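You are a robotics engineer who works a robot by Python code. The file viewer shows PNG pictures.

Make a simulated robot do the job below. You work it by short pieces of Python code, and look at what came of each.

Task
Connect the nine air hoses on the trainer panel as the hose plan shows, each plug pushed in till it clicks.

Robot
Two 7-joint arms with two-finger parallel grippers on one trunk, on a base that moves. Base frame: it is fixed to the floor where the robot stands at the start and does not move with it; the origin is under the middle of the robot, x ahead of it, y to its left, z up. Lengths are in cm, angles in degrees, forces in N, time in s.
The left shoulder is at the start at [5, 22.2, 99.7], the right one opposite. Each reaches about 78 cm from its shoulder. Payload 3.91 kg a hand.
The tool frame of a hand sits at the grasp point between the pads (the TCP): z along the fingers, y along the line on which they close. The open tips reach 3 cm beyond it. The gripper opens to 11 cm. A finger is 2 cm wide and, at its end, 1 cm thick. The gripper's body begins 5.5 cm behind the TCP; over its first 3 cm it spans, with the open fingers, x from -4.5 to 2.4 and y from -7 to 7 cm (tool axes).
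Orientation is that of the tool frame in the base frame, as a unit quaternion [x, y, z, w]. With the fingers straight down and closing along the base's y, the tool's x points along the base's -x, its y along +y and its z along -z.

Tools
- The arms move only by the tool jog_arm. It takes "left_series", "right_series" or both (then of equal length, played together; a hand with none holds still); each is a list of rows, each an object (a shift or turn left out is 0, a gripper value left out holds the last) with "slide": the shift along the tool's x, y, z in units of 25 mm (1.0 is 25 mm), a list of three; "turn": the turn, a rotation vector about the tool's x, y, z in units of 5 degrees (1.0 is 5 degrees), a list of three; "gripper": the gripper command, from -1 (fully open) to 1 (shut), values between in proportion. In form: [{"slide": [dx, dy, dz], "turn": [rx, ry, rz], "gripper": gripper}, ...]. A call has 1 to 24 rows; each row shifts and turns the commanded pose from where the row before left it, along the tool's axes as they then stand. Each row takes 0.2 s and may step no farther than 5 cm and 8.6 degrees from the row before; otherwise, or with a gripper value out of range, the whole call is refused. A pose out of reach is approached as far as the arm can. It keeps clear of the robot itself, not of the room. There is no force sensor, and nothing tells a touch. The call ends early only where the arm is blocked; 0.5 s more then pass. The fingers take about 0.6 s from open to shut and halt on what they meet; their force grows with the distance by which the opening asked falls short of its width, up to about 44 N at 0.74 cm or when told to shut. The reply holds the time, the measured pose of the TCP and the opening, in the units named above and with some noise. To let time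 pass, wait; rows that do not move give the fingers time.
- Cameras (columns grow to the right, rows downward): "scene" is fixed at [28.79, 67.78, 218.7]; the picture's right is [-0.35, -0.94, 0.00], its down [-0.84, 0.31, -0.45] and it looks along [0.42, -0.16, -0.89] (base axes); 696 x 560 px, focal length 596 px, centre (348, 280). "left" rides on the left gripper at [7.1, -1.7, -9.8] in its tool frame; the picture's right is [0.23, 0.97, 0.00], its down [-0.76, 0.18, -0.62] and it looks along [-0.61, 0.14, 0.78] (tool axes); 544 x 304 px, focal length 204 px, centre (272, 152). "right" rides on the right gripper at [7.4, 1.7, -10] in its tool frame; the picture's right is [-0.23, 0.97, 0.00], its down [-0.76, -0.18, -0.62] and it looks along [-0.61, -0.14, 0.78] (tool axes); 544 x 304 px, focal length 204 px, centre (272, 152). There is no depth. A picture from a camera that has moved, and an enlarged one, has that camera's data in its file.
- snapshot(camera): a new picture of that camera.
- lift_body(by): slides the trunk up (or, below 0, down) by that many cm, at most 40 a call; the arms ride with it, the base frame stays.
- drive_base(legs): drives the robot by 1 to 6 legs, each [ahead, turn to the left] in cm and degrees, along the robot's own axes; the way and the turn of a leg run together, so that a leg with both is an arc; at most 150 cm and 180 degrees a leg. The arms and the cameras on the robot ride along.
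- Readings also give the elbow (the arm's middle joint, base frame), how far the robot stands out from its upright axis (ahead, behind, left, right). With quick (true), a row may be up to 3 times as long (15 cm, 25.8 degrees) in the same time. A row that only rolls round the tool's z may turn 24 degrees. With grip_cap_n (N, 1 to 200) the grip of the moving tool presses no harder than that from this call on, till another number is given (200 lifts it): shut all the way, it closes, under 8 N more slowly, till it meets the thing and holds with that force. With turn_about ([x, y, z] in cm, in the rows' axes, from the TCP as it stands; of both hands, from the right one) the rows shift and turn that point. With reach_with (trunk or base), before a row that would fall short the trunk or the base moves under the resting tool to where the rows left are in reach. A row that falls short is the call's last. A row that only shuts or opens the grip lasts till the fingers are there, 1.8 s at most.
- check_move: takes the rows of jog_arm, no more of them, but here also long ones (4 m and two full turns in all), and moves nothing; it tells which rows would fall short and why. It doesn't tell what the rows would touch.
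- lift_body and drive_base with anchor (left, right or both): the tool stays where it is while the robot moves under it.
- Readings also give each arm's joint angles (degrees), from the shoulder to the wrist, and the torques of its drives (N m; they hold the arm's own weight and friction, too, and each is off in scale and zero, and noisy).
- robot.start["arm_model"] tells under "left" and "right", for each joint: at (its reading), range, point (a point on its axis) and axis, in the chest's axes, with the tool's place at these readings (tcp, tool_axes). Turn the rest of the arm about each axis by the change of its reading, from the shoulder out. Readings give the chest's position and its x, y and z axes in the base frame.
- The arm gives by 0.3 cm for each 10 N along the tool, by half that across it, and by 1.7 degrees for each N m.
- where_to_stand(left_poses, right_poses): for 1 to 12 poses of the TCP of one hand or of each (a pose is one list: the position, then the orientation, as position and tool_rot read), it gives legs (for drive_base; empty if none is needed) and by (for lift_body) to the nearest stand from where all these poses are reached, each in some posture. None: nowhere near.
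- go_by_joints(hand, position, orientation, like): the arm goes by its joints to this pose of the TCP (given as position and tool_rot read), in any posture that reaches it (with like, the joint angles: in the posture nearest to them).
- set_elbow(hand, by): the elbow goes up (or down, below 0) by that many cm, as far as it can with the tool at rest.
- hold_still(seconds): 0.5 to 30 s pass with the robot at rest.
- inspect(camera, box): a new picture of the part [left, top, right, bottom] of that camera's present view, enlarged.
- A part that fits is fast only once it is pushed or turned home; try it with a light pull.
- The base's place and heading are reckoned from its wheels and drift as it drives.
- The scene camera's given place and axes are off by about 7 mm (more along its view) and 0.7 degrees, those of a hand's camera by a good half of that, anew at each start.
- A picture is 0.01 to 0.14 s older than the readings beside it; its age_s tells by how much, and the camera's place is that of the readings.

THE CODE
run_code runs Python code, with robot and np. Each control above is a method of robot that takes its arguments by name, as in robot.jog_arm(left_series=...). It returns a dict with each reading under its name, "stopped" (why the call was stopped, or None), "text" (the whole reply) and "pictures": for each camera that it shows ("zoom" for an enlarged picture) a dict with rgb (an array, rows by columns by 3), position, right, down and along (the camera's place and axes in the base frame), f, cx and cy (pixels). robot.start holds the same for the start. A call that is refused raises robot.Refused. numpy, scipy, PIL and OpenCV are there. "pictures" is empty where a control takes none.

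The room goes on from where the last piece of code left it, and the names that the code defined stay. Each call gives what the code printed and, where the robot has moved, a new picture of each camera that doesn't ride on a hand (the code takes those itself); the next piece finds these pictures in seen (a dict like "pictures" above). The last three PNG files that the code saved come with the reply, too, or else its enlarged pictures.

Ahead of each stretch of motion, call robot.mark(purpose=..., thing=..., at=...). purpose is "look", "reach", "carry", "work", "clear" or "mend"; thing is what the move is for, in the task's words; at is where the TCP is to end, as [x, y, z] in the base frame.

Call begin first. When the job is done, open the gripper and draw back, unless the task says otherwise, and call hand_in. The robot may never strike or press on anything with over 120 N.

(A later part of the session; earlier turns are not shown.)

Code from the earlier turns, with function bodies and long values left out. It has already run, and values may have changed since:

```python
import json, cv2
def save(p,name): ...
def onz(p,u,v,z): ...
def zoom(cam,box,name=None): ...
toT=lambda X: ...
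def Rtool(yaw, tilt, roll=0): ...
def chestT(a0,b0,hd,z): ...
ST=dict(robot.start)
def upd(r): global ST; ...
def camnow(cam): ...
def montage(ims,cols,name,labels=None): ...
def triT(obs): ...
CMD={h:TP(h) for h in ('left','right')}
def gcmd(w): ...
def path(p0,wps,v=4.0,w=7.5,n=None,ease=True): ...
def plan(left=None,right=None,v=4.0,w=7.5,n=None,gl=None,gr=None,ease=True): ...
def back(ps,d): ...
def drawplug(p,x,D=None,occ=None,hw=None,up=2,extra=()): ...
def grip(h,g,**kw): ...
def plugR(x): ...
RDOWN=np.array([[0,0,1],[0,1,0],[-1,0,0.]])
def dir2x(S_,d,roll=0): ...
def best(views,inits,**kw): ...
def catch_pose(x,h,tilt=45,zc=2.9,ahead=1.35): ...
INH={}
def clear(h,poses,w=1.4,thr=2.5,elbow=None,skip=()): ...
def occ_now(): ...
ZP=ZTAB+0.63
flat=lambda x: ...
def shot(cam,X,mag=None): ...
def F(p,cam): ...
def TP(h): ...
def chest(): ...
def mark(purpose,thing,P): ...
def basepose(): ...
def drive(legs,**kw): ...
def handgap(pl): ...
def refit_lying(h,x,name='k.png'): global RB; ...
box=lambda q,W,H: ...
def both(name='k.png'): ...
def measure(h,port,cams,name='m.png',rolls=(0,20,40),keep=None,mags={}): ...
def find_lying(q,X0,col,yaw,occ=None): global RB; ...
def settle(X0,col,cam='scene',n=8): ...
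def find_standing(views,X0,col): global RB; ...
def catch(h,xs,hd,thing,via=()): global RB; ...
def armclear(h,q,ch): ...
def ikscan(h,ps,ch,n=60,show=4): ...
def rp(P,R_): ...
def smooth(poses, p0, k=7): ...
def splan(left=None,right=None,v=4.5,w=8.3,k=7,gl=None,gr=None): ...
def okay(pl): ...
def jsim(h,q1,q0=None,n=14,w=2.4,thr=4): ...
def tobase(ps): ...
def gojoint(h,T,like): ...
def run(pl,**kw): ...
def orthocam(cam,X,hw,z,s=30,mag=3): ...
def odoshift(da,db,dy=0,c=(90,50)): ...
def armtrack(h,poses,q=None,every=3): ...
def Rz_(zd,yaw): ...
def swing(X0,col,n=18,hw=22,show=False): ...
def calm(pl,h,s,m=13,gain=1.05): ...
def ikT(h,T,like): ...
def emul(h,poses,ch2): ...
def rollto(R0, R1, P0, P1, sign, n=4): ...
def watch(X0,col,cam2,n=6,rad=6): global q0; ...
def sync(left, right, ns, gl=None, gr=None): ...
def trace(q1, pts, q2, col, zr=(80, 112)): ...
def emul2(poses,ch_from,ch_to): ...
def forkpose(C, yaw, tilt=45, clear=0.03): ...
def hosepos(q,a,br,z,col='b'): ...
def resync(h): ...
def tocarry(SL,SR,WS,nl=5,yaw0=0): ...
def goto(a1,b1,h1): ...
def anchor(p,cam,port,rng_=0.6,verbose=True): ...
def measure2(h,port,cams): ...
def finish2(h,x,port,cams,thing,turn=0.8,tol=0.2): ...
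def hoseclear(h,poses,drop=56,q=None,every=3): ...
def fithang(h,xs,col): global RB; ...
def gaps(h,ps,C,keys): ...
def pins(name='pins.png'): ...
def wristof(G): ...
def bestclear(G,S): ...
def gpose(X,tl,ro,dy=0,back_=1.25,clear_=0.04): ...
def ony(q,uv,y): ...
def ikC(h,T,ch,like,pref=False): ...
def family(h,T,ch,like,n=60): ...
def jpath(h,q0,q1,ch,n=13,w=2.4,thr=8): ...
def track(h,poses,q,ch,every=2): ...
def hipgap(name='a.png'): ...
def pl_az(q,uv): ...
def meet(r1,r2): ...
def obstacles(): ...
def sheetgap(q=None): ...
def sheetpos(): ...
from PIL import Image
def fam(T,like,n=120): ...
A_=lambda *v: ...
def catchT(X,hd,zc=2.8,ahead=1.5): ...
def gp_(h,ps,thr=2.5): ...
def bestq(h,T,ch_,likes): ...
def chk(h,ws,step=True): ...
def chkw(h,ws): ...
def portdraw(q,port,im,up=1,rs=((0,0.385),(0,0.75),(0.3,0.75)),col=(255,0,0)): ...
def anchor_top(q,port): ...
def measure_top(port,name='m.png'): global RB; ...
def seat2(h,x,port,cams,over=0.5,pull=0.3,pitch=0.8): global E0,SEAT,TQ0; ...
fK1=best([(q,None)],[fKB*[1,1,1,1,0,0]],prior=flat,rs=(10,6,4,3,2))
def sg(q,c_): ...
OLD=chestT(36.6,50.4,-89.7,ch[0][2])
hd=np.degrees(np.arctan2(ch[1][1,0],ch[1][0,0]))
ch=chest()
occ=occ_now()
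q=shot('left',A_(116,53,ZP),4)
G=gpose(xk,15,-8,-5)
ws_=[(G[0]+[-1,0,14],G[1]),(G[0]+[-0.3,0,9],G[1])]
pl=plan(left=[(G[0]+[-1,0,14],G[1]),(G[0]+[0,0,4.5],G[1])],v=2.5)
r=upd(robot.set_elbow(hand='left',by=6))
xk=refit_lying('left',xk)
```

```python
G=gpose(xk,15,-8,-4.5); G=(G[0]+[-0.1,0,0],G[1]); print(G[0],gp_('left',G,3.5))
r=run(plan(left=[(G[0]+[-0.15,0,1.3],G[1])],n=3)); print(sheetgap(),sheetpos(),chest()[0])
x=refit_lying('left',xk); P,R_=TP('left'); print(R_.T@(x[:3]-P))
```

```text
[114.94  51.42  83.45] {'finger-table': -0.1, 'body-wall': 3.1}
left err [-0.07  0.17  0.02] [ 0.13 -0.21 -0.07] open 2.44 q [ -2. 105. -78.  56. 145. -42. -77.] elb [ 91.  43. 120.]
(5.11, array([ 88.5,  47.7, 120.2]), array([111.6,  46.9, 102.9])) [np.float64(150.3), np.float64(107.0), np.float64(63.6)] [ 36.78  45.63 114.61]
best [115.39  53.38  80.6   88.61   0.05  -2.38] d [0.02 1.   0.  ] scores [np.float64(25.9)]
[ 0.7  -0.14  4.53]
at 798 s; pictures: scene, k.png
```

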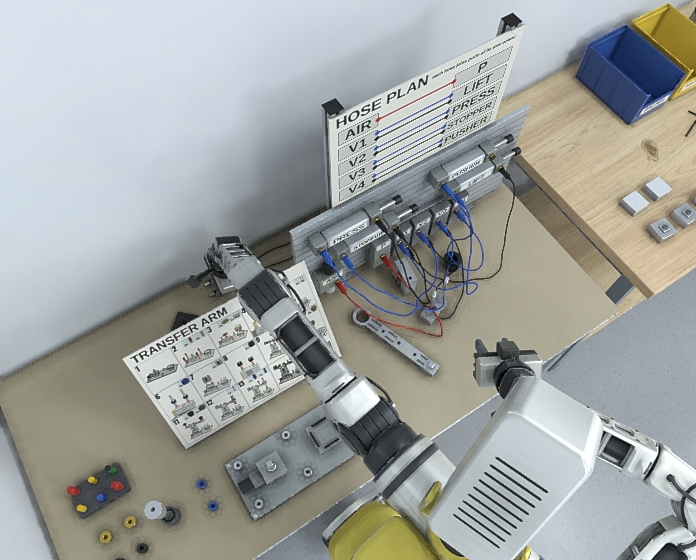

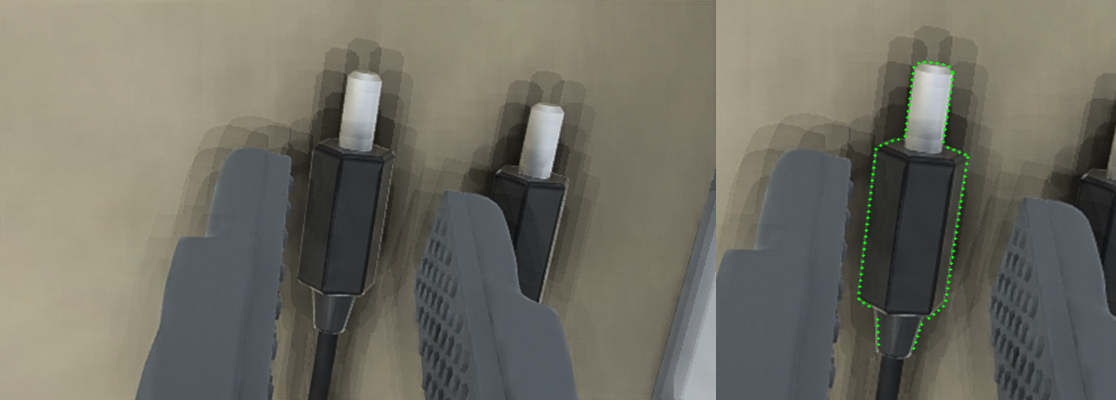

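```python
G=gpose(x,15,-6.8,-3.5); G=(G[0]+[0.03,-0.17,0],G[1]); q,e=ikC('left',G,chest(),ST['left_joint angles']); print(G[0],sg(q,chest()),gp_('left',G,3.5))
r=run(plan(left=[G],n=2,gl=gcmd(2.2))); sp=sheetpos(); print(sheetgap(),sp)
x=refit_lying('left',x); P,R_=TP('left'); s_=R_.T@(x[:3]-P); print(s_)
if abs(s_[1])<0.3 and s_[2]<3.45 and abs(sp[0]-150.3)<1.0:
    grip('left',1.0); INH['left']=(s_*[1,0,1],A_(0.966,0,0.259)); print(sheetpos())
    P,R_=TP('left'); occ=occ_now(); q=shot('left',x[:3],3.5)
    xg=best([(q,occ)],[x*[1,1,1,1,1,0]+[da,0,dz,dy,0,r_] for r_ in (0,20,40) for da,dz,dy in ((0,0,0),(0.1,0.05,-3),(-0.1,0.05,-3))],rs=(12,8,5,3,2),prior=lambda x:[(R_.T@plugR(x)[:,0])[1]/0.02,x[4]/2])
    print(R_.T@(xg[:3]-P),R_.T@plugR(xg)[:,0]); Image.fromarray(drawplug(q,xg,None,occ)).save('m.png')
```

```text
[114.99  51.18  83.43] 4.20846898801359 {'finger-table': -0.1, 'body-wall': 2.9}
left err [0.09 0.07 0.02] [ 0.36 -0.02  0.05] open 2.21 q [ -2. 101. -75.  51. 143. -46. -75.] elb [ 91.  43. 118.]
(4.15, array([ 88.9,  47.7, 118.2]), array([112.4,  46.4, 101.6])) [np.float64(150.3), np.float64(107.0), np.float64(63.6)]
best [115.54  53.45  80.6   88.47   0.06  -2.91] d [0.03 1.   0.  ] scores [np.float64(27.6)]
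[ 1.39 -0.06  3.35]
left opening 1.34
[np.float64(150.3), np.float64(107.0), np.float64(63.5)]
best [115.77  53.37  80.25  85.71   1.62  52.3 ] d [0.07 1.   0.03] scores [np.float64(33.3), np.float64(33.1), np.float64(33.0), np.float64(32.8), np.float64(32.7), np.float64(32.7), np.float64(32.3), np.float64(17.3), np.float64(16.2)]
[1.23 0.12 3.71] [ 0.97 -0.01  0.24]
at 800 s; pictures: scene, k.png, m.png
```

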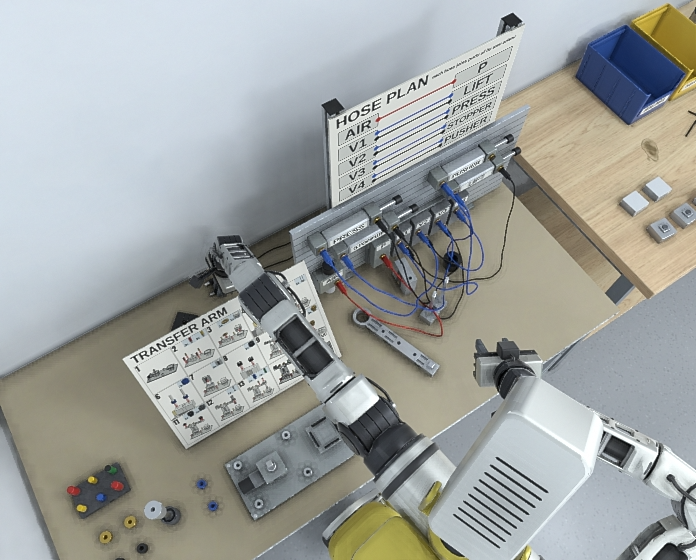

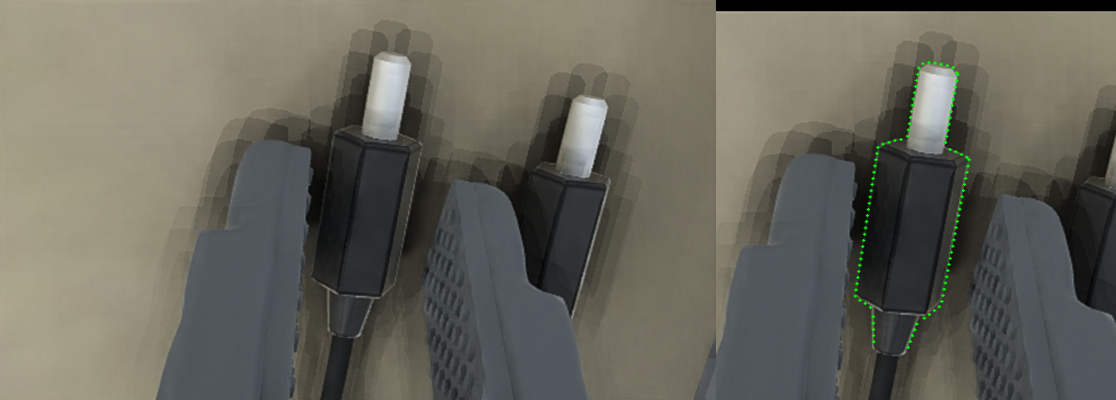

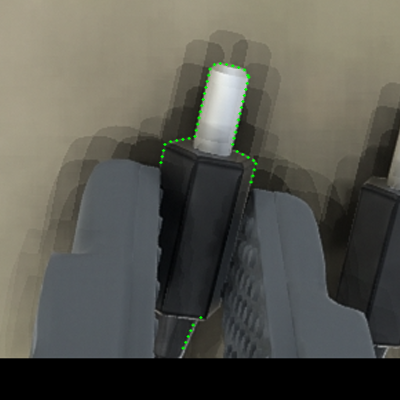

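```python
r=upd(robot.hold_still(seconds=0.5)) if False else None
print(ST['clock'],ST['left_opening'],np.round(ST['left_joint angles']),CMD['left'][0],INH['left'])
ch=chest(); ql=np.array(ST['left_joint angles']); G=CMD['left']
L1=[(G[0]+[-0.3,0,7],G[1]),(A_(113.5,52,103),Rtool(82,20,-6))]
L2=[(A_(113.5,53.5,116),Rtool(68,38,-6)),(A_(114,53.5,130),Rtool(48,55)),(A_(115,53,143),Rtool(34,68)),(A_(110,52,159),Rtool(24,86))]
ps=path(G,L1+L2,4,7.5,24,False); print(chkw('left',ps)); clear('left',ps,1.4,3.5); track('left',ps,ql,ch,every=3);
zoom('scene',[170,190,330,320],'z.png');
```

```text
799.9 1.34 [ -2. 101. -75.  51. 143. -46. -75.] [114.99  51.18  83.43] (array([ 1.39, -0.  ,  3.35]), array([0.97, 0.  , 0.26]))
ok
left clear: {'finger-table': (3.21, 0), 'body-wall': (3.03, 0)}
   0 [115.  51.  87.] [ 11. 106. -82.  55. 136. -49. -73.] 0.0 (2.0, 'sheet', array([ 88.,  49., 121.]))
   3 [114.  52.  96.] [ 36. 117. -81.  63. 111. -67. -66.] 0.0 (6.9, 'wall', array([ 86.,  54., 124.]))
   6 [114.  52. 106.] [ 44. 122. -68.  66.  94. -85. -69.] 0.0 (8.2, 'wall', array([ 84.,  57., 125.]))
   9 [114.  53. 115.] [ 45. 125. -54.  68.  76. -97. -80.] 0.0 (10.5, 'wall', array([ 83.,  58., 127.]))
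   12 [114.  54. 125.] [  43.  125.  -39.   67.   59. -103.  -99.] 0.0 (11.2, 'plan', array([ 83.,  58., 127.]))
   15 [114.  53. 134.] [  40.  124.  -21.   63.   44. -101. -120.] 0.0 (11.5, 'plan', array([ 83.,  56., 128.]))
   18 [115.  53. 144.] [  30.  125.   -0.   53.   36.  -92. -137.] 0.0 (14.9, 'plan', array([ 83.,  54., 130.]))
   21 [112.  52. 153.] [  23.  130.   12.   48.   33.  -85. -146.] 0.0 (19.6, 'plan', array([ 81.,  53., 133.]))
   23 [110.  52. 159.] [  17.  136.   19.   39.   35.  -77. -152.] 0.0 (20.5, 'plate', array([ 79.,  51., 136.]))
at 800 s; pictures: scene, z.png
```

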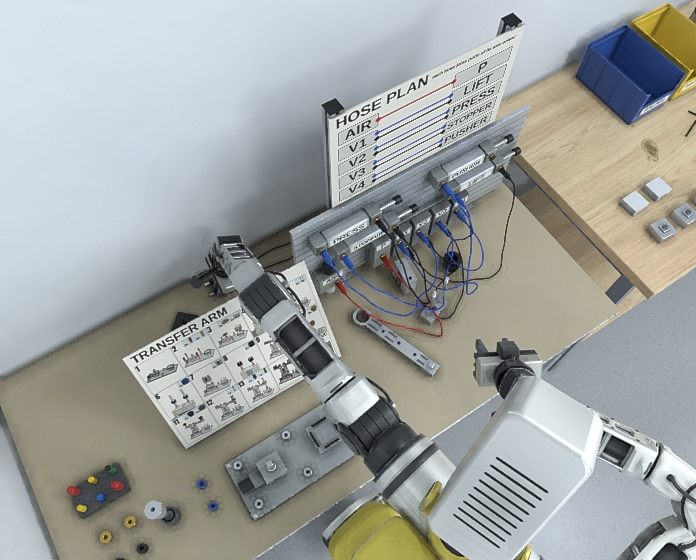

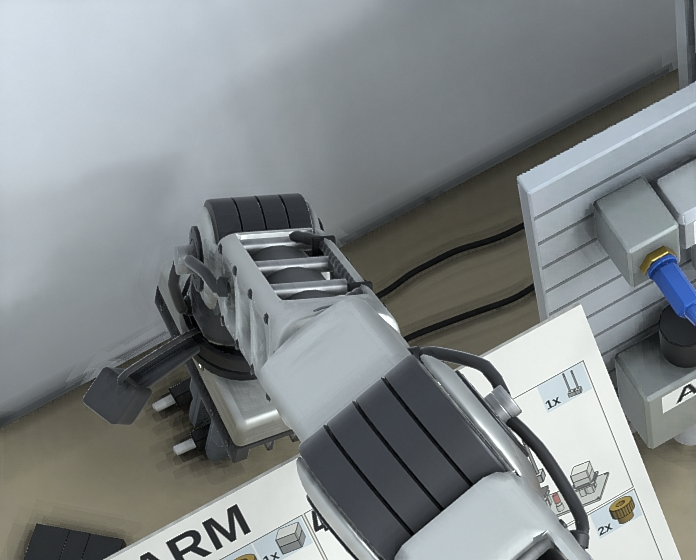

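```python
mark('carry','black hose (PUSHER to V4)',L2[0][0])
pl=plan(left=L1+L2[:1],v=2.4,w=5,ease=False); r=run(pl); print(sheetpos(),sheetgap())
zoom('scene',[150,150,350,320],'z.png'); both('k.png')
```

```text
left err [ 0.21 -0.12 -0.07] [-0.06 -0.02  0.27] open 1.34 q [  0. 140. -73.  67. 129. -64. -88.] elb [ 82.  43. 137.]
[np.float64(151.0), np.float64(107.8), np.float64(64.4)] (25.95, array([ 79.8,  46.4, 136.6]), array([107.9,  43.1, 130.9]))
at 804 s; pictures: scene, z.png, k.png
```

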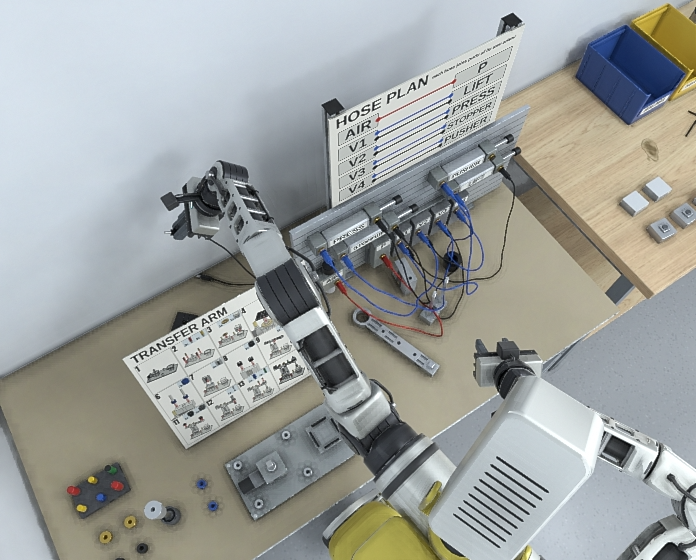

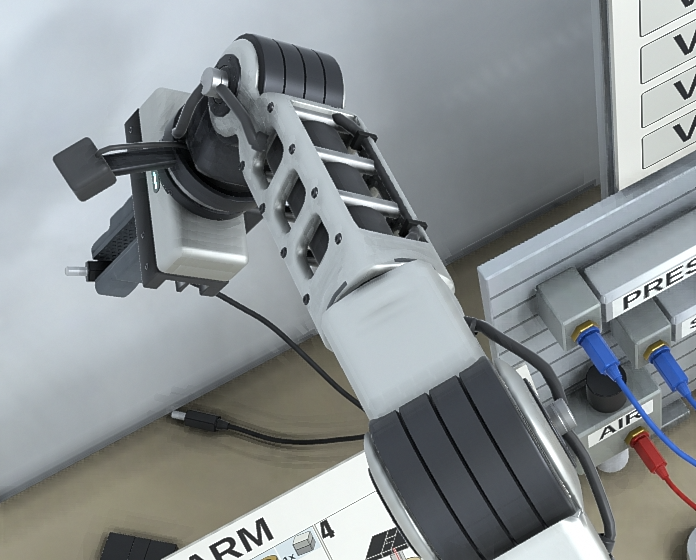

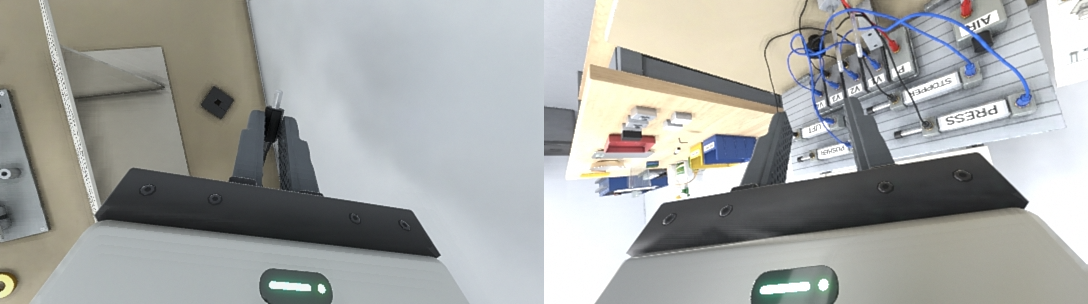

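```python
fs=F(camnow('scene'),'scene'); print('plug 2',toT(onz(fs,150+200*200/696,150+170*421/572,ZP)))
ch=chest(); ql=np.array(ST['left_joint angles'])
L3=[(A_(114.5,53,128),Rtool(50,53)),(A_(116,52.5,141),Rtool(34,66)),(A_(113,52,151),Rtool(28,76)),(A_(108,52,159),Rtool(24,87))]
pl=splan(left=L3,v=2.6,w=5); print(len(pl['left'][0]),okay(pl)); clear('left',pl['left'][0],1.4,5); track('left',pl['left'][0],ql,ch,every=4);
```

```text
plug 2 [121.23  52.73  80.6 ]
24 True
left clear: {'finger-wall': (3.84, 11)}
   0 [114.  53. 116.] [ 12. 138. -66.  68. 112. -73. -83.] 0.0 (10.8, 'wall', array([ 80.,  51., 135.]))
   4 [114.  53. 121.] [ 37. 129. -47.  67.  74. -96. -90.] 0.0 (11.3, 'plan', array([ 82.,  57., 130.]))
   8 [115.  53. 131.] [  40.  124.  -28.   64.   50. -101. -113.] 0.0 (10.7, 'plan', array([ 83.,  56., 128.]))
   12 [115.  52. 141.] [  33.  123.   -4.   57.   36.  -96. -133.] 0.0 (13.2, 'plan', array([ 83.,  55., 129.]))
   16 [113.  52. 150.] [  26.  127.   11.   51.   32.  -89. -144.] 0.0 (18.1, 'plan', array([ 82.,  54., 132.]))
   20 [109.  52. 157.] [  23.  132.   18.   50.   30.  -84. -150.] 0.0 (20.8, 'plate', array([ 80.,  53., 134.]))
   23 [108.  52. 159.] [  23.  133.   20.   50.   30.  -83. -151.] 0.0 (20.8, 'plate', array([ 79.,  53., 135.]))
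at 805 s; pictures: scene
```

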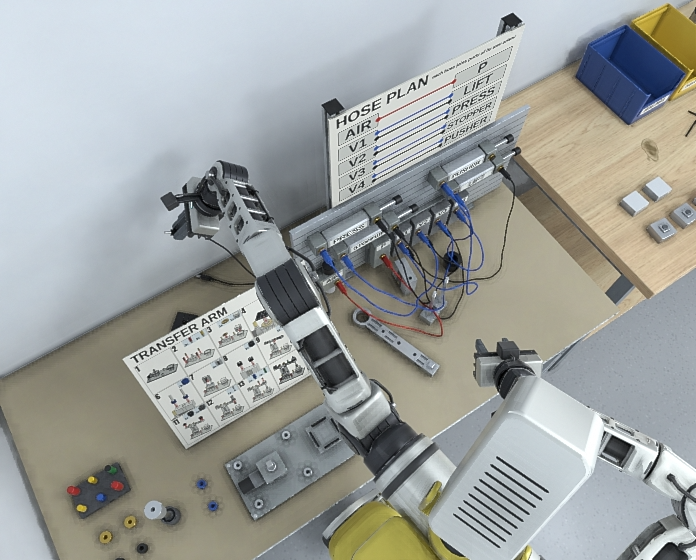

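```python
mark('carry','black hose (PUSHER to V4)',L3[-1][0]); r=run(pl)
ims=[zoom('scene',[120,130,340,340])['rgb'] for i in range(8)]
montage([cv2.resize(i,(400,380)) for i in ims[::2]]+[cv2.resize(i,(400,380)) for i in ims[1::2]],4,'k.png'); print(sheetpos())
```

```text
left err [ 0.26  0.03 -0.  ] [-0.06  0.26  0.02] open 1.34 q [  23.  146.   -9.   48.   57.  -74. -142.] elb [ 78.  51. 138.]
[np.float64(150.5), np.float64(106.9), np.float64(63.5)]
at 812 s; pictures: scene, k.png
```

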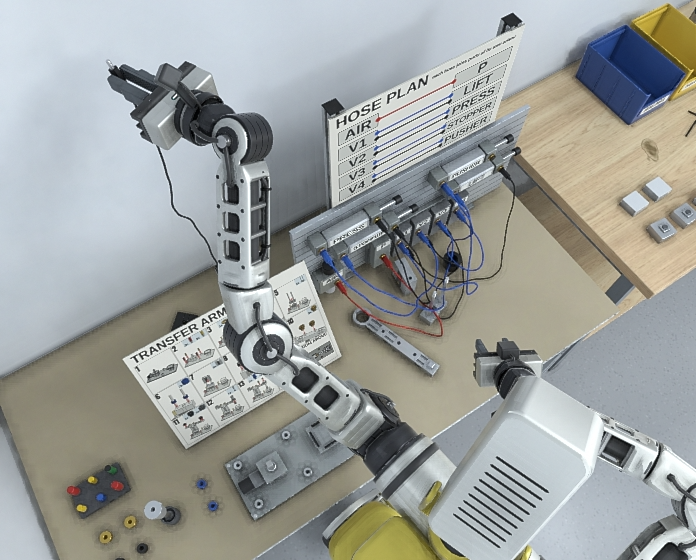

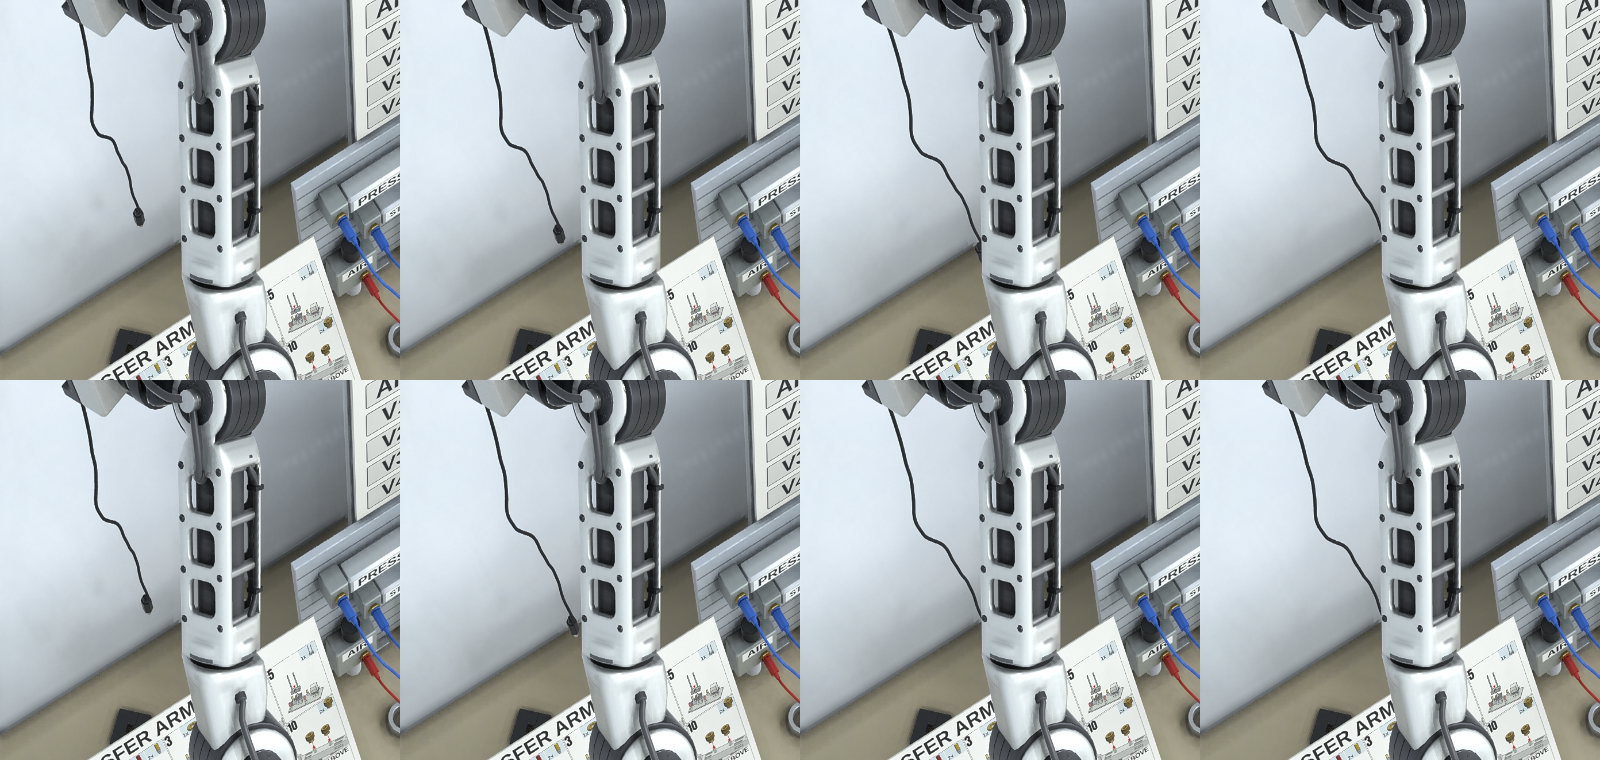

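```python
upd(robot.hold_still(seconds=25)); ch=chest()
END=emul2([(A_(63,13,159),Rtool(-93,95))],OLD,ch)[0]; print(END[0],CMD['right'][0])
for OVER in ([(A_(102,48,167),Rtool(10,105)),(A_(89,34,167),Rtool(-28,105)),(A_(78,22,164),Rtool(-58,100)),END],
             [(A_(101,48,166),Rtool(8,100)),(A_(89,34,167),Rtool(-30,100)),(A_(78,22,164),Rtool(-60,98)),END]):
    for v in (3.4,3.6,3.8,4.0,4.2):
        pl=splan(left=OVER,v=v,w=v*2.0)
        if len(pl['left'][0])<=24: break
    ok=okay(pl); print(v,len(pl['left'][0]),ok); hoseclear('left',pl['left'][0],56,every=4)
    if ok: break
```

```text
[ 68.26  12.34 159.19] [ 58.92  15.25 112.37]
3.6 24 True
   0 [108.  52. 159.] [  25.  143.   -3.   50.   50.  -76. -143.] 0.0 arm 18.2 sheet 10.4
   4 [104.  49. 163.] [  27.  138.   17.   58.   38.  -77. -150.] 0.0 arm 16.9 sheet 7.4
   8 [ 96.  41. 167.] [  28.  138.   29.   69.   49.  -75. -151.] 0.0 arm 15.8 sheet 4.6
   12 [ 87.  31. 166.] [  25.  139.   38.   77.   68.  -73. -146.] 0.0 arm 16.1 panel 9.5
   16 [ 77.  22. 163.] [  19.  139.   44.   83.   85.  -65. -140.] 0.0 arm 17.0 panel 19.6
   20 [ 70.  14. 160.] [  11.  137.   49.   87.   95.  -54. -139.] 0.0 arm 17.5 panel 27.6
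   23 [ 68.  12. 159.] [   8.  137.   51.   88.   98.  -51. -139.] 0.0 arm 17.6 panel 29.8
at 839 s; pictures: scene
```

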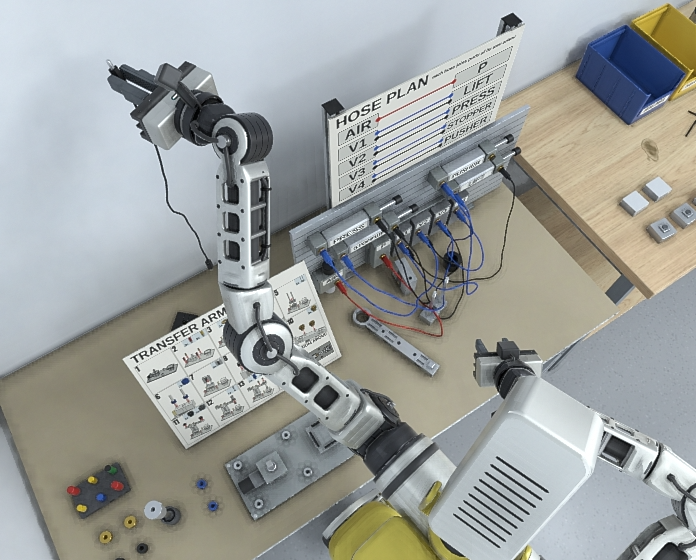

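```python
out=[]
for i in range(14):
    q=F(zoom('scene',[180,235,225,285]),'scene'); m=q['rgb'].max(2)<75; m[:,int(m.shape[1]*0.8):]=False
    dt=cv2.distanceTransform(m.astype(np.uint8),cv2.DIST_L2,5); j=np.unravel_index(dt.argmax(),dt.shape); out.append(toT(onz(q,j[1]+.5,j[0]+.5,104.))[:2])
out=np.array(out); print(np.round(out.T,1),out.mean(0))
if out.mean(0)[0]>107.0:
    mark('carry','black hose (PUSHER to V4)',END[0]); r=run(pl); upd(robot.hold_still(seconds=30)); upd(robot.hold_still(seconds=20))
both('k.png'); save(shot('scene',END[0]*[1,1,0]+[0.5,-2,104]),'z.png'); print(sheetpos())
```

```text
[[109.4 109.4 109.4 109.4 109.4 109.4 109.4 109.4 109.4 109.4 109.4 109.4 109.4 109.4]
 [ 52.6  52.6  52.6  52.6  52.6  52.6  52.6  52.6  52.6  52.6  52.6  52.6  52.6  52.6]] [109.4   52.58]
left err [0.19 0.05 0.11] [-0.24  0.23 -0.09] open 1.33 q [   5.  136.   55.   87.   95.  -53. -139.] elb [ 81.  44. 137.]
[np.float64(151.0), np.float64(107.7), np.float64(64.3)]
at 894 s; pictures: scene, k.png, z.png
```

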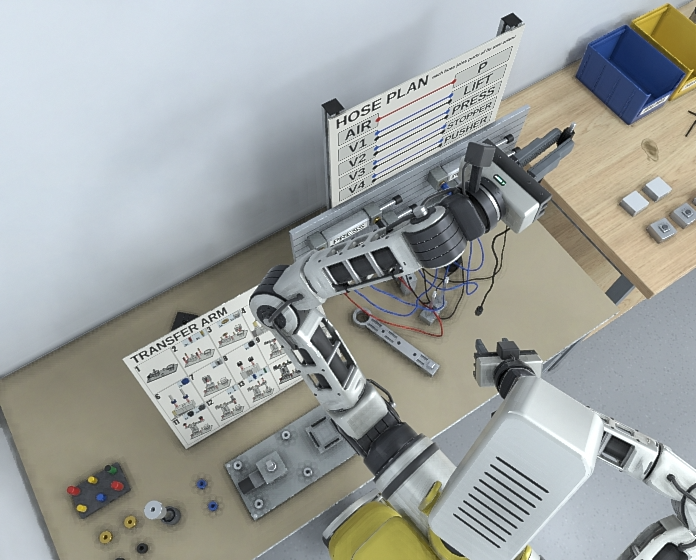

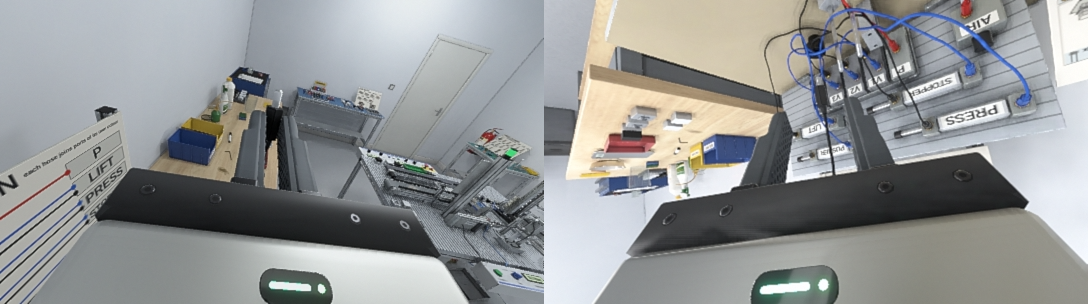

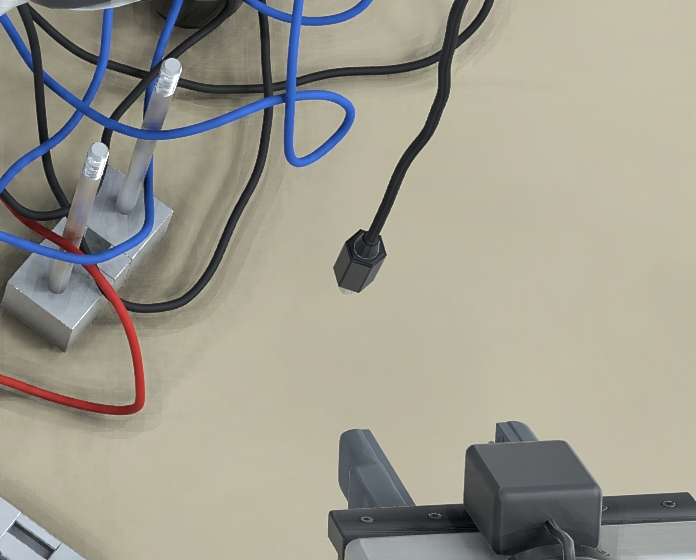

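```python
fs=F(camnow('scene'),'scene'); X0=toT(onz(fs,478.7,311,104.5)); print(X0)
W=watch(X0,'k','right',n=3,rad=2.5)
xs=np.r_[W.mean(0)-[0,0,1.3],0,0,0]
x1,x2=fithang('right',xs,'k'); RB=RDOWN; print(x1,plugR(x1)[:,0],x2); RB=np.eye(3)
```

```text
[ 69.08   9.77 104.5 ]
[] nan
code336:3: RuntimeWarning: Mean of empty slice.
  xs=np.r_[W.mean(0)-[0,0,1.3],0,0,0]
Traceback (most recent call last):
  File "code232", line 5, in fithang
    RB=RDOWN; occ=occ_now(); X0=xs[:3]+[0,0,1.3]; qr=shot(h,X0); qs=shot('scene',X0); u=darkblob(qr,X0,col,4); v=darkblob(qs,X0,col,4); C=triT([(qr,*u),(qs,*v)]); print(C)
                                                     ~~~~^^^^^^
  File "code70", line 6, in shot
    p=look_at(cam,o+dd*20,base,mag or (6 if cam=='scene' else float(np.clip(dist/4.4,3,6)))); return F(p,cam)
                                                                                                     ~^^^^^^^
  File "code84", line 4, in F
    q=fix(p,cam)
  File "code54", line 4, in fix
    Rc=np.stack([p['right'],p['down'],p['along']],1).astype(float)
                 ~^^^^^^^^^
TypeError: 'NoneType' object is not subscriptable
at 894 s; pictures: k.png
```

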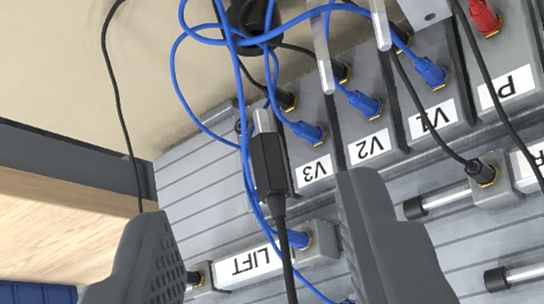

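```python
RB=RDOWN; occ=occ_now(); q=shot('right',X0,3); Xc=triT([(q,268,165),(fs,478.7,311)])[0]; print(Xc)
q=shot('right',Xc); qs=shot('scene',Xc); ini=[]
for dd in ((0,0),(.08,0),(-.08,0),(0,.07),(0,-.07)):
    d=A_(dd[0],dd[1],-1); d/=np.linalg.norm(d); ini+=[dir2x(Xc+d*1.3,d,r_) for r_ in (0,30)]
x1=best([(q,occ)],ini,prior=lambda x:plugR(x)[:2,0]/0.08,rs=(14,10,6,4,3,2))
montage([drawplug(q,x1,None,occ),drawplug(qs,x1,None,occ)],2,'k.png'); HD=-30; C=catch_pose(x1,HD,45,2.8,1.5); RB=np.eye(3)
print(C[0],np.round(ikC('right',C,chest(),ST['right_joint angles'])[0]),chkw('right',[back(C,4.5),C]))
```

```text
[ 68.9    9.79 104.97]
best [ 67.83  10.43 104.44  -5.93  11.33 -12.15] d [ 0.2  -0.1  -0.98] scores [np.float64(28.0), np.float64(28.0), np.float64(28.0), np.float64(27.8), np.float64(27.5), np.float64(27.2), np.float64(26.9), np.float64(26.9), np.float64(24.1), np.float64(23.9)]
[ 65.47  11.75 107.39] [ 106.   -6.  -97.  102. -134.   53. -100.] ok
at 894 s; pictures: scene, k.png
```

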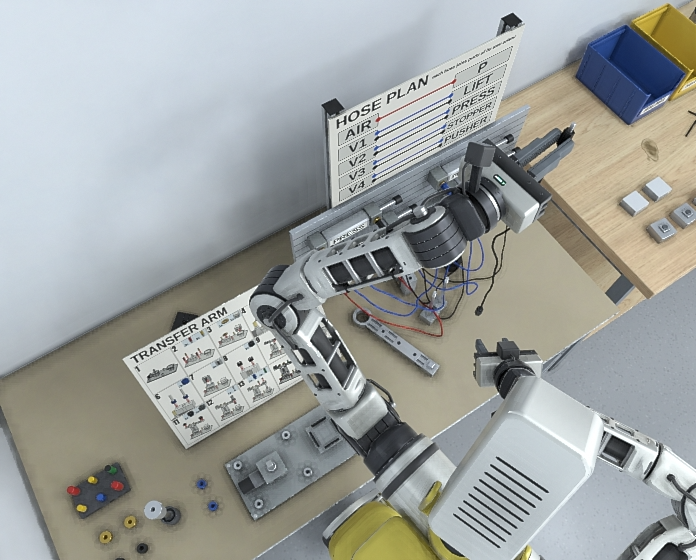

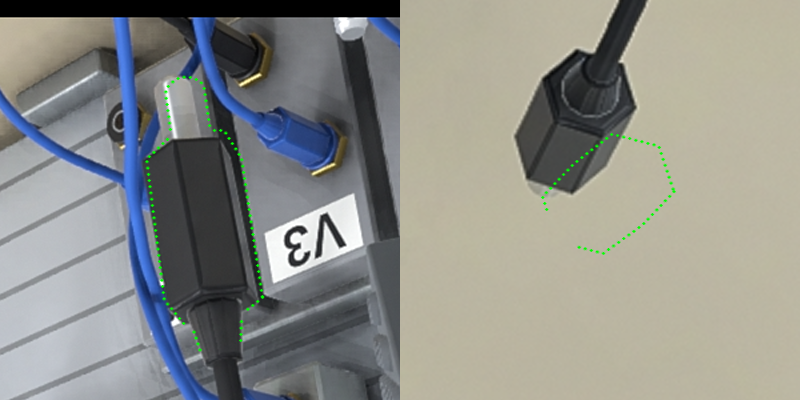

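```python
RB=RDOWN
xsn=best([(qs,occ)],[dir2x(Xc+A_(da,db,-1.3),A_(0,0,-1),r_) for r_ in (0,20,40) for da,db in ((0,0),(0.2,0),(-0.2,0),(0,0.2),(0,-0.2))],prior=lambda x:[(x[2]-Xc[2]+1.3)/0.05],rs=(10,6,4,3,2)); dS=plugR(xsn)[:,0]
o_=toT(q['position']); u_=(Xc-o_)/np.linalg.norm(Xc-o_)
x1=best([(q,occ)],[xsn+np.r_[u_*t,0,0,0] for t in (-0.8,-0.4,0,0.4)],prior=lambda x:np.r_[(plugR(x)[:,0]-dS)/0.01,(x[5]-xsn[5])/3],rs=(8,5,3,2,2))
montage([drawplug(q,x1,None,occ),drawplug(qs,xsn,None,occ),drawplug(qs,x1,None,occ)],3,'k.png'); C=catch_pose(x1,HD,45,2.8,1.5); RB=np.eye(3); print(C[0])
```

```text
best [ 68.99   9.86 103.67  -1.99   0.98  53.4 ] d [ 0.02 -0.03 -1.  ] scores [np.float64(37.5), np.float64(37.5), np.float64(37.5), np.float64(37.5), np.float64(37.4), np.float64(37.2), np.float64(35.7), np.float64(33.5), np.float64(32.3), np.float64(20.0), np.float64(13.1), np.float64(12.8), np.float64(9.2), np.float64(8.2), np.float64(7.3)]
best [ 67.56  10.74 104.52  -1.92   1.04  51.89] d [ 0.02 -0.03 -1.  ] scores [np.float64(14.0), np.float64(13.3), np.float64(13.1), np.float64(13.1)]
[ 65.78  11.85 107.93]
at 894 s; pictures: k.png
```

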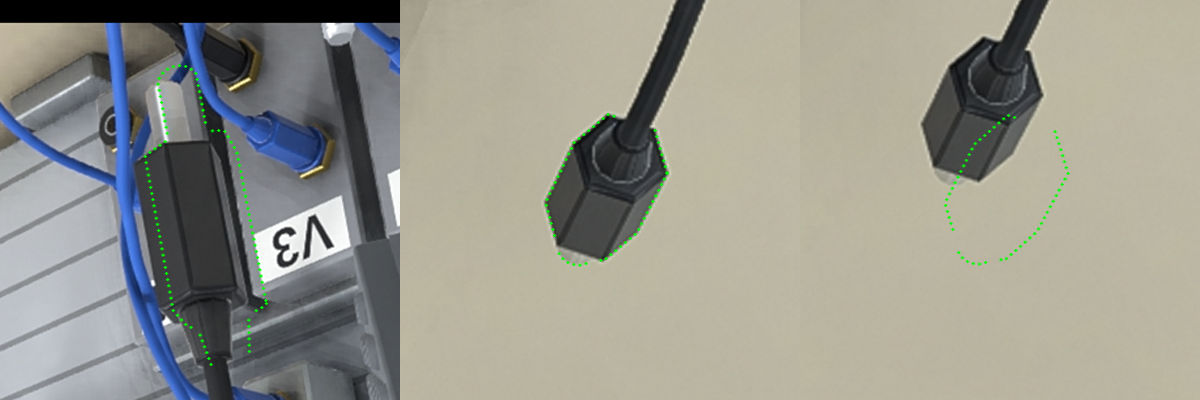

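```python
qA=q; occA=occ; RB=RDOWN; xs=xsn.copy(); xs[:3]+=[-0.2,0.15,0.1]; C=catch_pose(xs,HD,45,2.8,1.5); RB=np.eye(3)
mark('reach','second plug of the black hose',C[0])
pl=plan(right=[back(C,4.5)],v=2.5)
if okay(pl): run(pl)
RB=RDOWN; occ=occ_now(); qB=shot('right',xs[:3]+[0,0,1.0]); o_=toT(qB['position']); u_=(xs[:3]-o_)/np.linalg.norm(xs[:3]-o_); side=np.cross(u_,[0,0,1]); side/=np.linalg.norm(side)
x1=best([(qB,occ)],[xs+np.r_[u_*t+side*s+[0,0,dz],0,0,0] for t in (-0.4,0.3) for s in (-0.25,0,0.25) for dz in (-0.2,0.2)],prior=lambda x:np.r_[(plugR(x)[:,0]-dS)/0.015,(x[5]-xsn[5])/4],rs=(10,6,4,3,2))
montage([drawplug(qB,x1,None,occ),drawplug(qA,x1,None,occA),drawplug(qs,x1,None,None)],3,'k.png'); C1=catch_pose(x1,HD,45,2.8,1.5); RB=np.eye(3); print(C1[0]-C[0])
```

```text
right err [-0.1   0.15  0.01] [ 0.21 -0.01  0.14] open 4.02 q [ 112.   -7.  -91.   98. -111.   59. -115.] elb [ 24.  13. 126.]
best [ 68.78   9.77 103.9   -1.83   1.33  50.86] d [ 0.02 -0.03 -1.  ] scores [np.float64(33.8), np.float64(33.8), np.float64(27.1), np.float64(21.1), np.float64(18.8), np.float64(18.6), np.float64(17.3), np.float64(17.3), np.float64(13.5), np.float64(12.5), np.float64(11.1), np.float64(10.9)]
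[-0.03 -0.25  0.11]
at 895 s; pictures: scene, k.png
```

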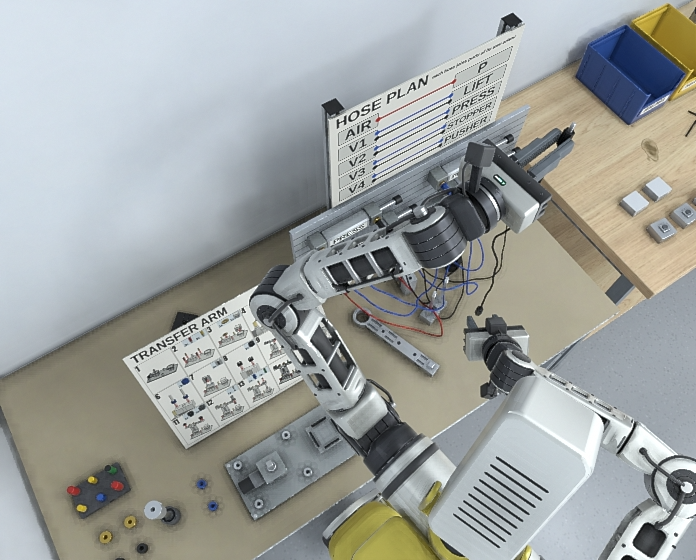

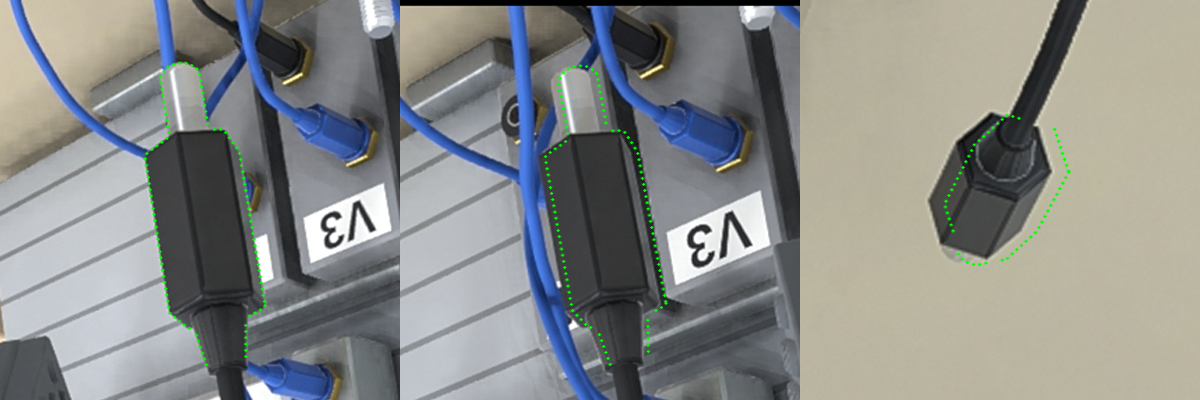

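```python
pl=plan(right=[C1],v=1.6,gr=gcmd(2.8)); run(pl)
RB=RDOWN; occ=occ_now(); q=shot('right',x1[:3]+[0,0,1.0]); pr=lambda x:np.r_[(plugR(x)[:,0]-dS)/0.02,(x[5]-xsn[5])/5]
x2=best([(q,occ)],[x1+np.r_[side*s+[0,0,dz],0,0,0] for s in (-0.2,0,0.2) for dz in (-0.15,0.15)],prior=pr,rs=(10,6,4,3,2)); P,R_=TP('right'); s_=R_.T@(x2[:3]-P); print('in tool',s_); im0=drawplug(q,x2,None,occ); ims=[im0]
if abs(s_[1])<0.45 and abs(s_[0]-1.06)<0.45 and abs(s_[2]-3.86)<0.45:
    grip('right',1.0); P,R_=TP('right'); occ=occ_now(); S0=P+R_@(s_*[1,0,1]); q=shot('right',S0)
    ini=[dir2x(S0+R_[:,1]*dy,R_@A_(.7071,0,.7071),r_) for dy in (-0.1,0.1,0.3) for r_ in (10,30,50)]
    x=best([(q,occ)],ini,rs=(16,12,8,5,3,2,2),prior=lambda x:[(R_.T@plugR(x)[:,0])[1]/0.03]); xin=(R_.T@(x[:3]-P),R_.T@plugR(x)[:,0]); print(xin); ims.append(drawplug(q,x,None,occ))
RB=np.eye(3); montage(ims,len(ims),'k.png')
```

```text
right err [0.07 0.18 0.13] [-0.29  0.02  0.03] open 2.83 q [ 108.  -11.  -95.   90. -114.   55. -117.] elb [ 26.  13. 124.]
best [ 68.68   9.68 103.82  -1.99   1.07  52.05] d [ 0.02 -0.03 -1.  ] scores [np.float64(33.5), np.float64(26.4), np.float64(24.6), np.float64(18.0), np.float64(15.2), np.float64(9.6)]
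in tool [ 1.24 -0.31  3.99]
right opening 1.19
best [ 68.73  10.01 103.9   -1.25   1.81   1.29] d [ 0.03 -0.02 -1.  ] scores [np.float64(31.7), np.float64(31.6), np.float64(31.3), np.float64(31.1), np.float64(30.9), np.float64(29.9), np.float64(29.6), np.float64(14.5), np.float64(13.8)]
(array([ 1.24, -0.02,  3.82]), array([0.71, 0.01, 0.71]))
at 897 s; pictures: scene, k.png
```

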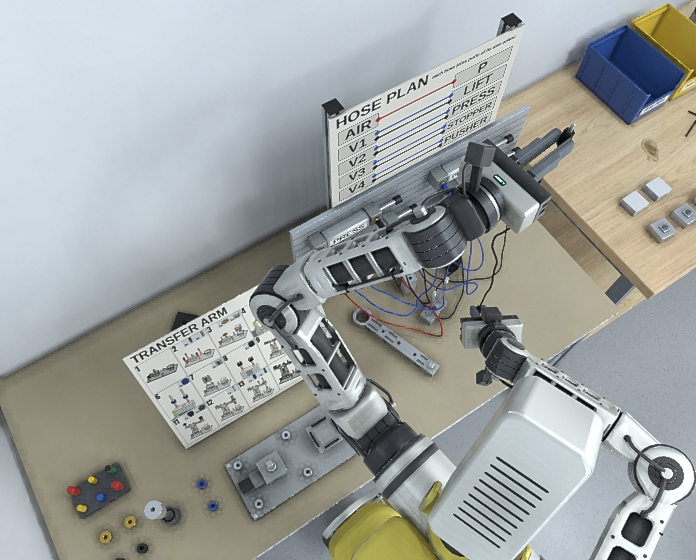

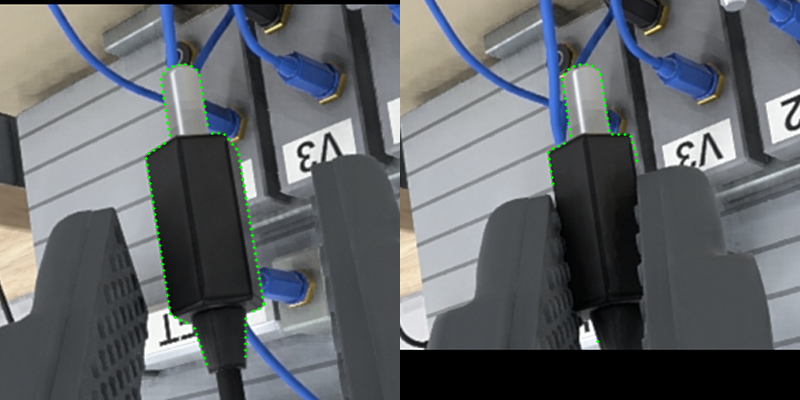

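```python
INH['right']=(xin[0]*[1,0,1],xin[1]*[1,0,1]); ch=chest(); E=lambda P,R_:emul2([(A_(*P),R_)],OLD,ch)[0]
WS2=chestT(35.2,-8,-26,ch[0][2]); SL=(A_(82,6,130),Rtool(0,30,-15)); SR=(A_(75,-20,118),Rtool(0,45,15)); CL,CR=emul('left',[SL,SR],WS2); print(CL[0],CR[0])
P0,R0=CMD['right']; ro=rollto(R0,E((0,0,0),Rtool(-42,45,0))[1],P0,P0,+1,n=4); Pe=lambda *P:E(P,np.eye(3))[0]
wr=[(P0+[-1.5,1,2],R0),[(Pe(57.5,14.5,111),ro[0][1]),(Pe(55,15,112.5),ro[1][1])],[(Pe(52.5,14.5,114),ro[2][1]),(Pe(50,13,116),ro[3][1])],CR]
wl=[E((65,11,154),Rtool(-90,88)),E((70,5,142),Rtool(-80,68)),E((72,5,134),Rtool(-70,45)),CL]
pl=sync(wl,wr,[3,11,12,6]); handgap(pl); print([round(float(np.linalg.norm(a[0]-b[0]))) for a,b in zip(pl['left'][0],pl['right'][0])])
mx=max(np.linalg.norm(r_['turn'])*5 for x_ in pl.values() for r_ in x_[1])
if mx<8.6 and okay(pl):
    mark('carry','black hose (PUSHER to V4)',CR[0]); r=run(pl)
both('k.png'); zoom('scene',[380,230,660,455],'z.png'); hipgap()
```

```text
[ 74.94  15.01 130.  ] [ 49.55   6.06 118.  ]
rows 33 max [(np.float64(2.0), np.float64(3.6)), (np.float64(1.3), np.float64(8.3))]
hand gap [29.4, 27.8, 26.4, 25.6, 25.0, 24.4, 23.9, 23.5, 23.2, 23.1, 22.9, 22.7, 22.5, 22.1, 21.7, 20.9, 19.6, 18.5, 17.6, 16.9, 16.3, 15.8, 15.7, 15.5, 15.6, 16.2, 17.1, 18.2, 19.5, 19.6, 19.8, 20.3, 20.7]
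[51, 48, 46, 44, 43, 42, 41, 40, 39, 38, 37, 36, 36, 35, 34, 34, 33, 33, 32, 32, 32, 31, 31, 30, 30, 30, 29, 29, 29, 29, 29, 29, 29]
left err [0.3  0.2  0.13] [ 0.09  0.05 -0.36] open 1.16 q [   7.  122.   37.  104.  118.  -90. -119.] elb [ 86.  44. 132.]
right err [ 0.05  0.22 -0.04] [0.12 0.42 0.04] open 1.19 q [  88.    9.  -54.  112. -119.   97.   70.] elb [ 16.  10. 114.]
at 905 s; pictures: scene, k.png, z.png, a.png
```

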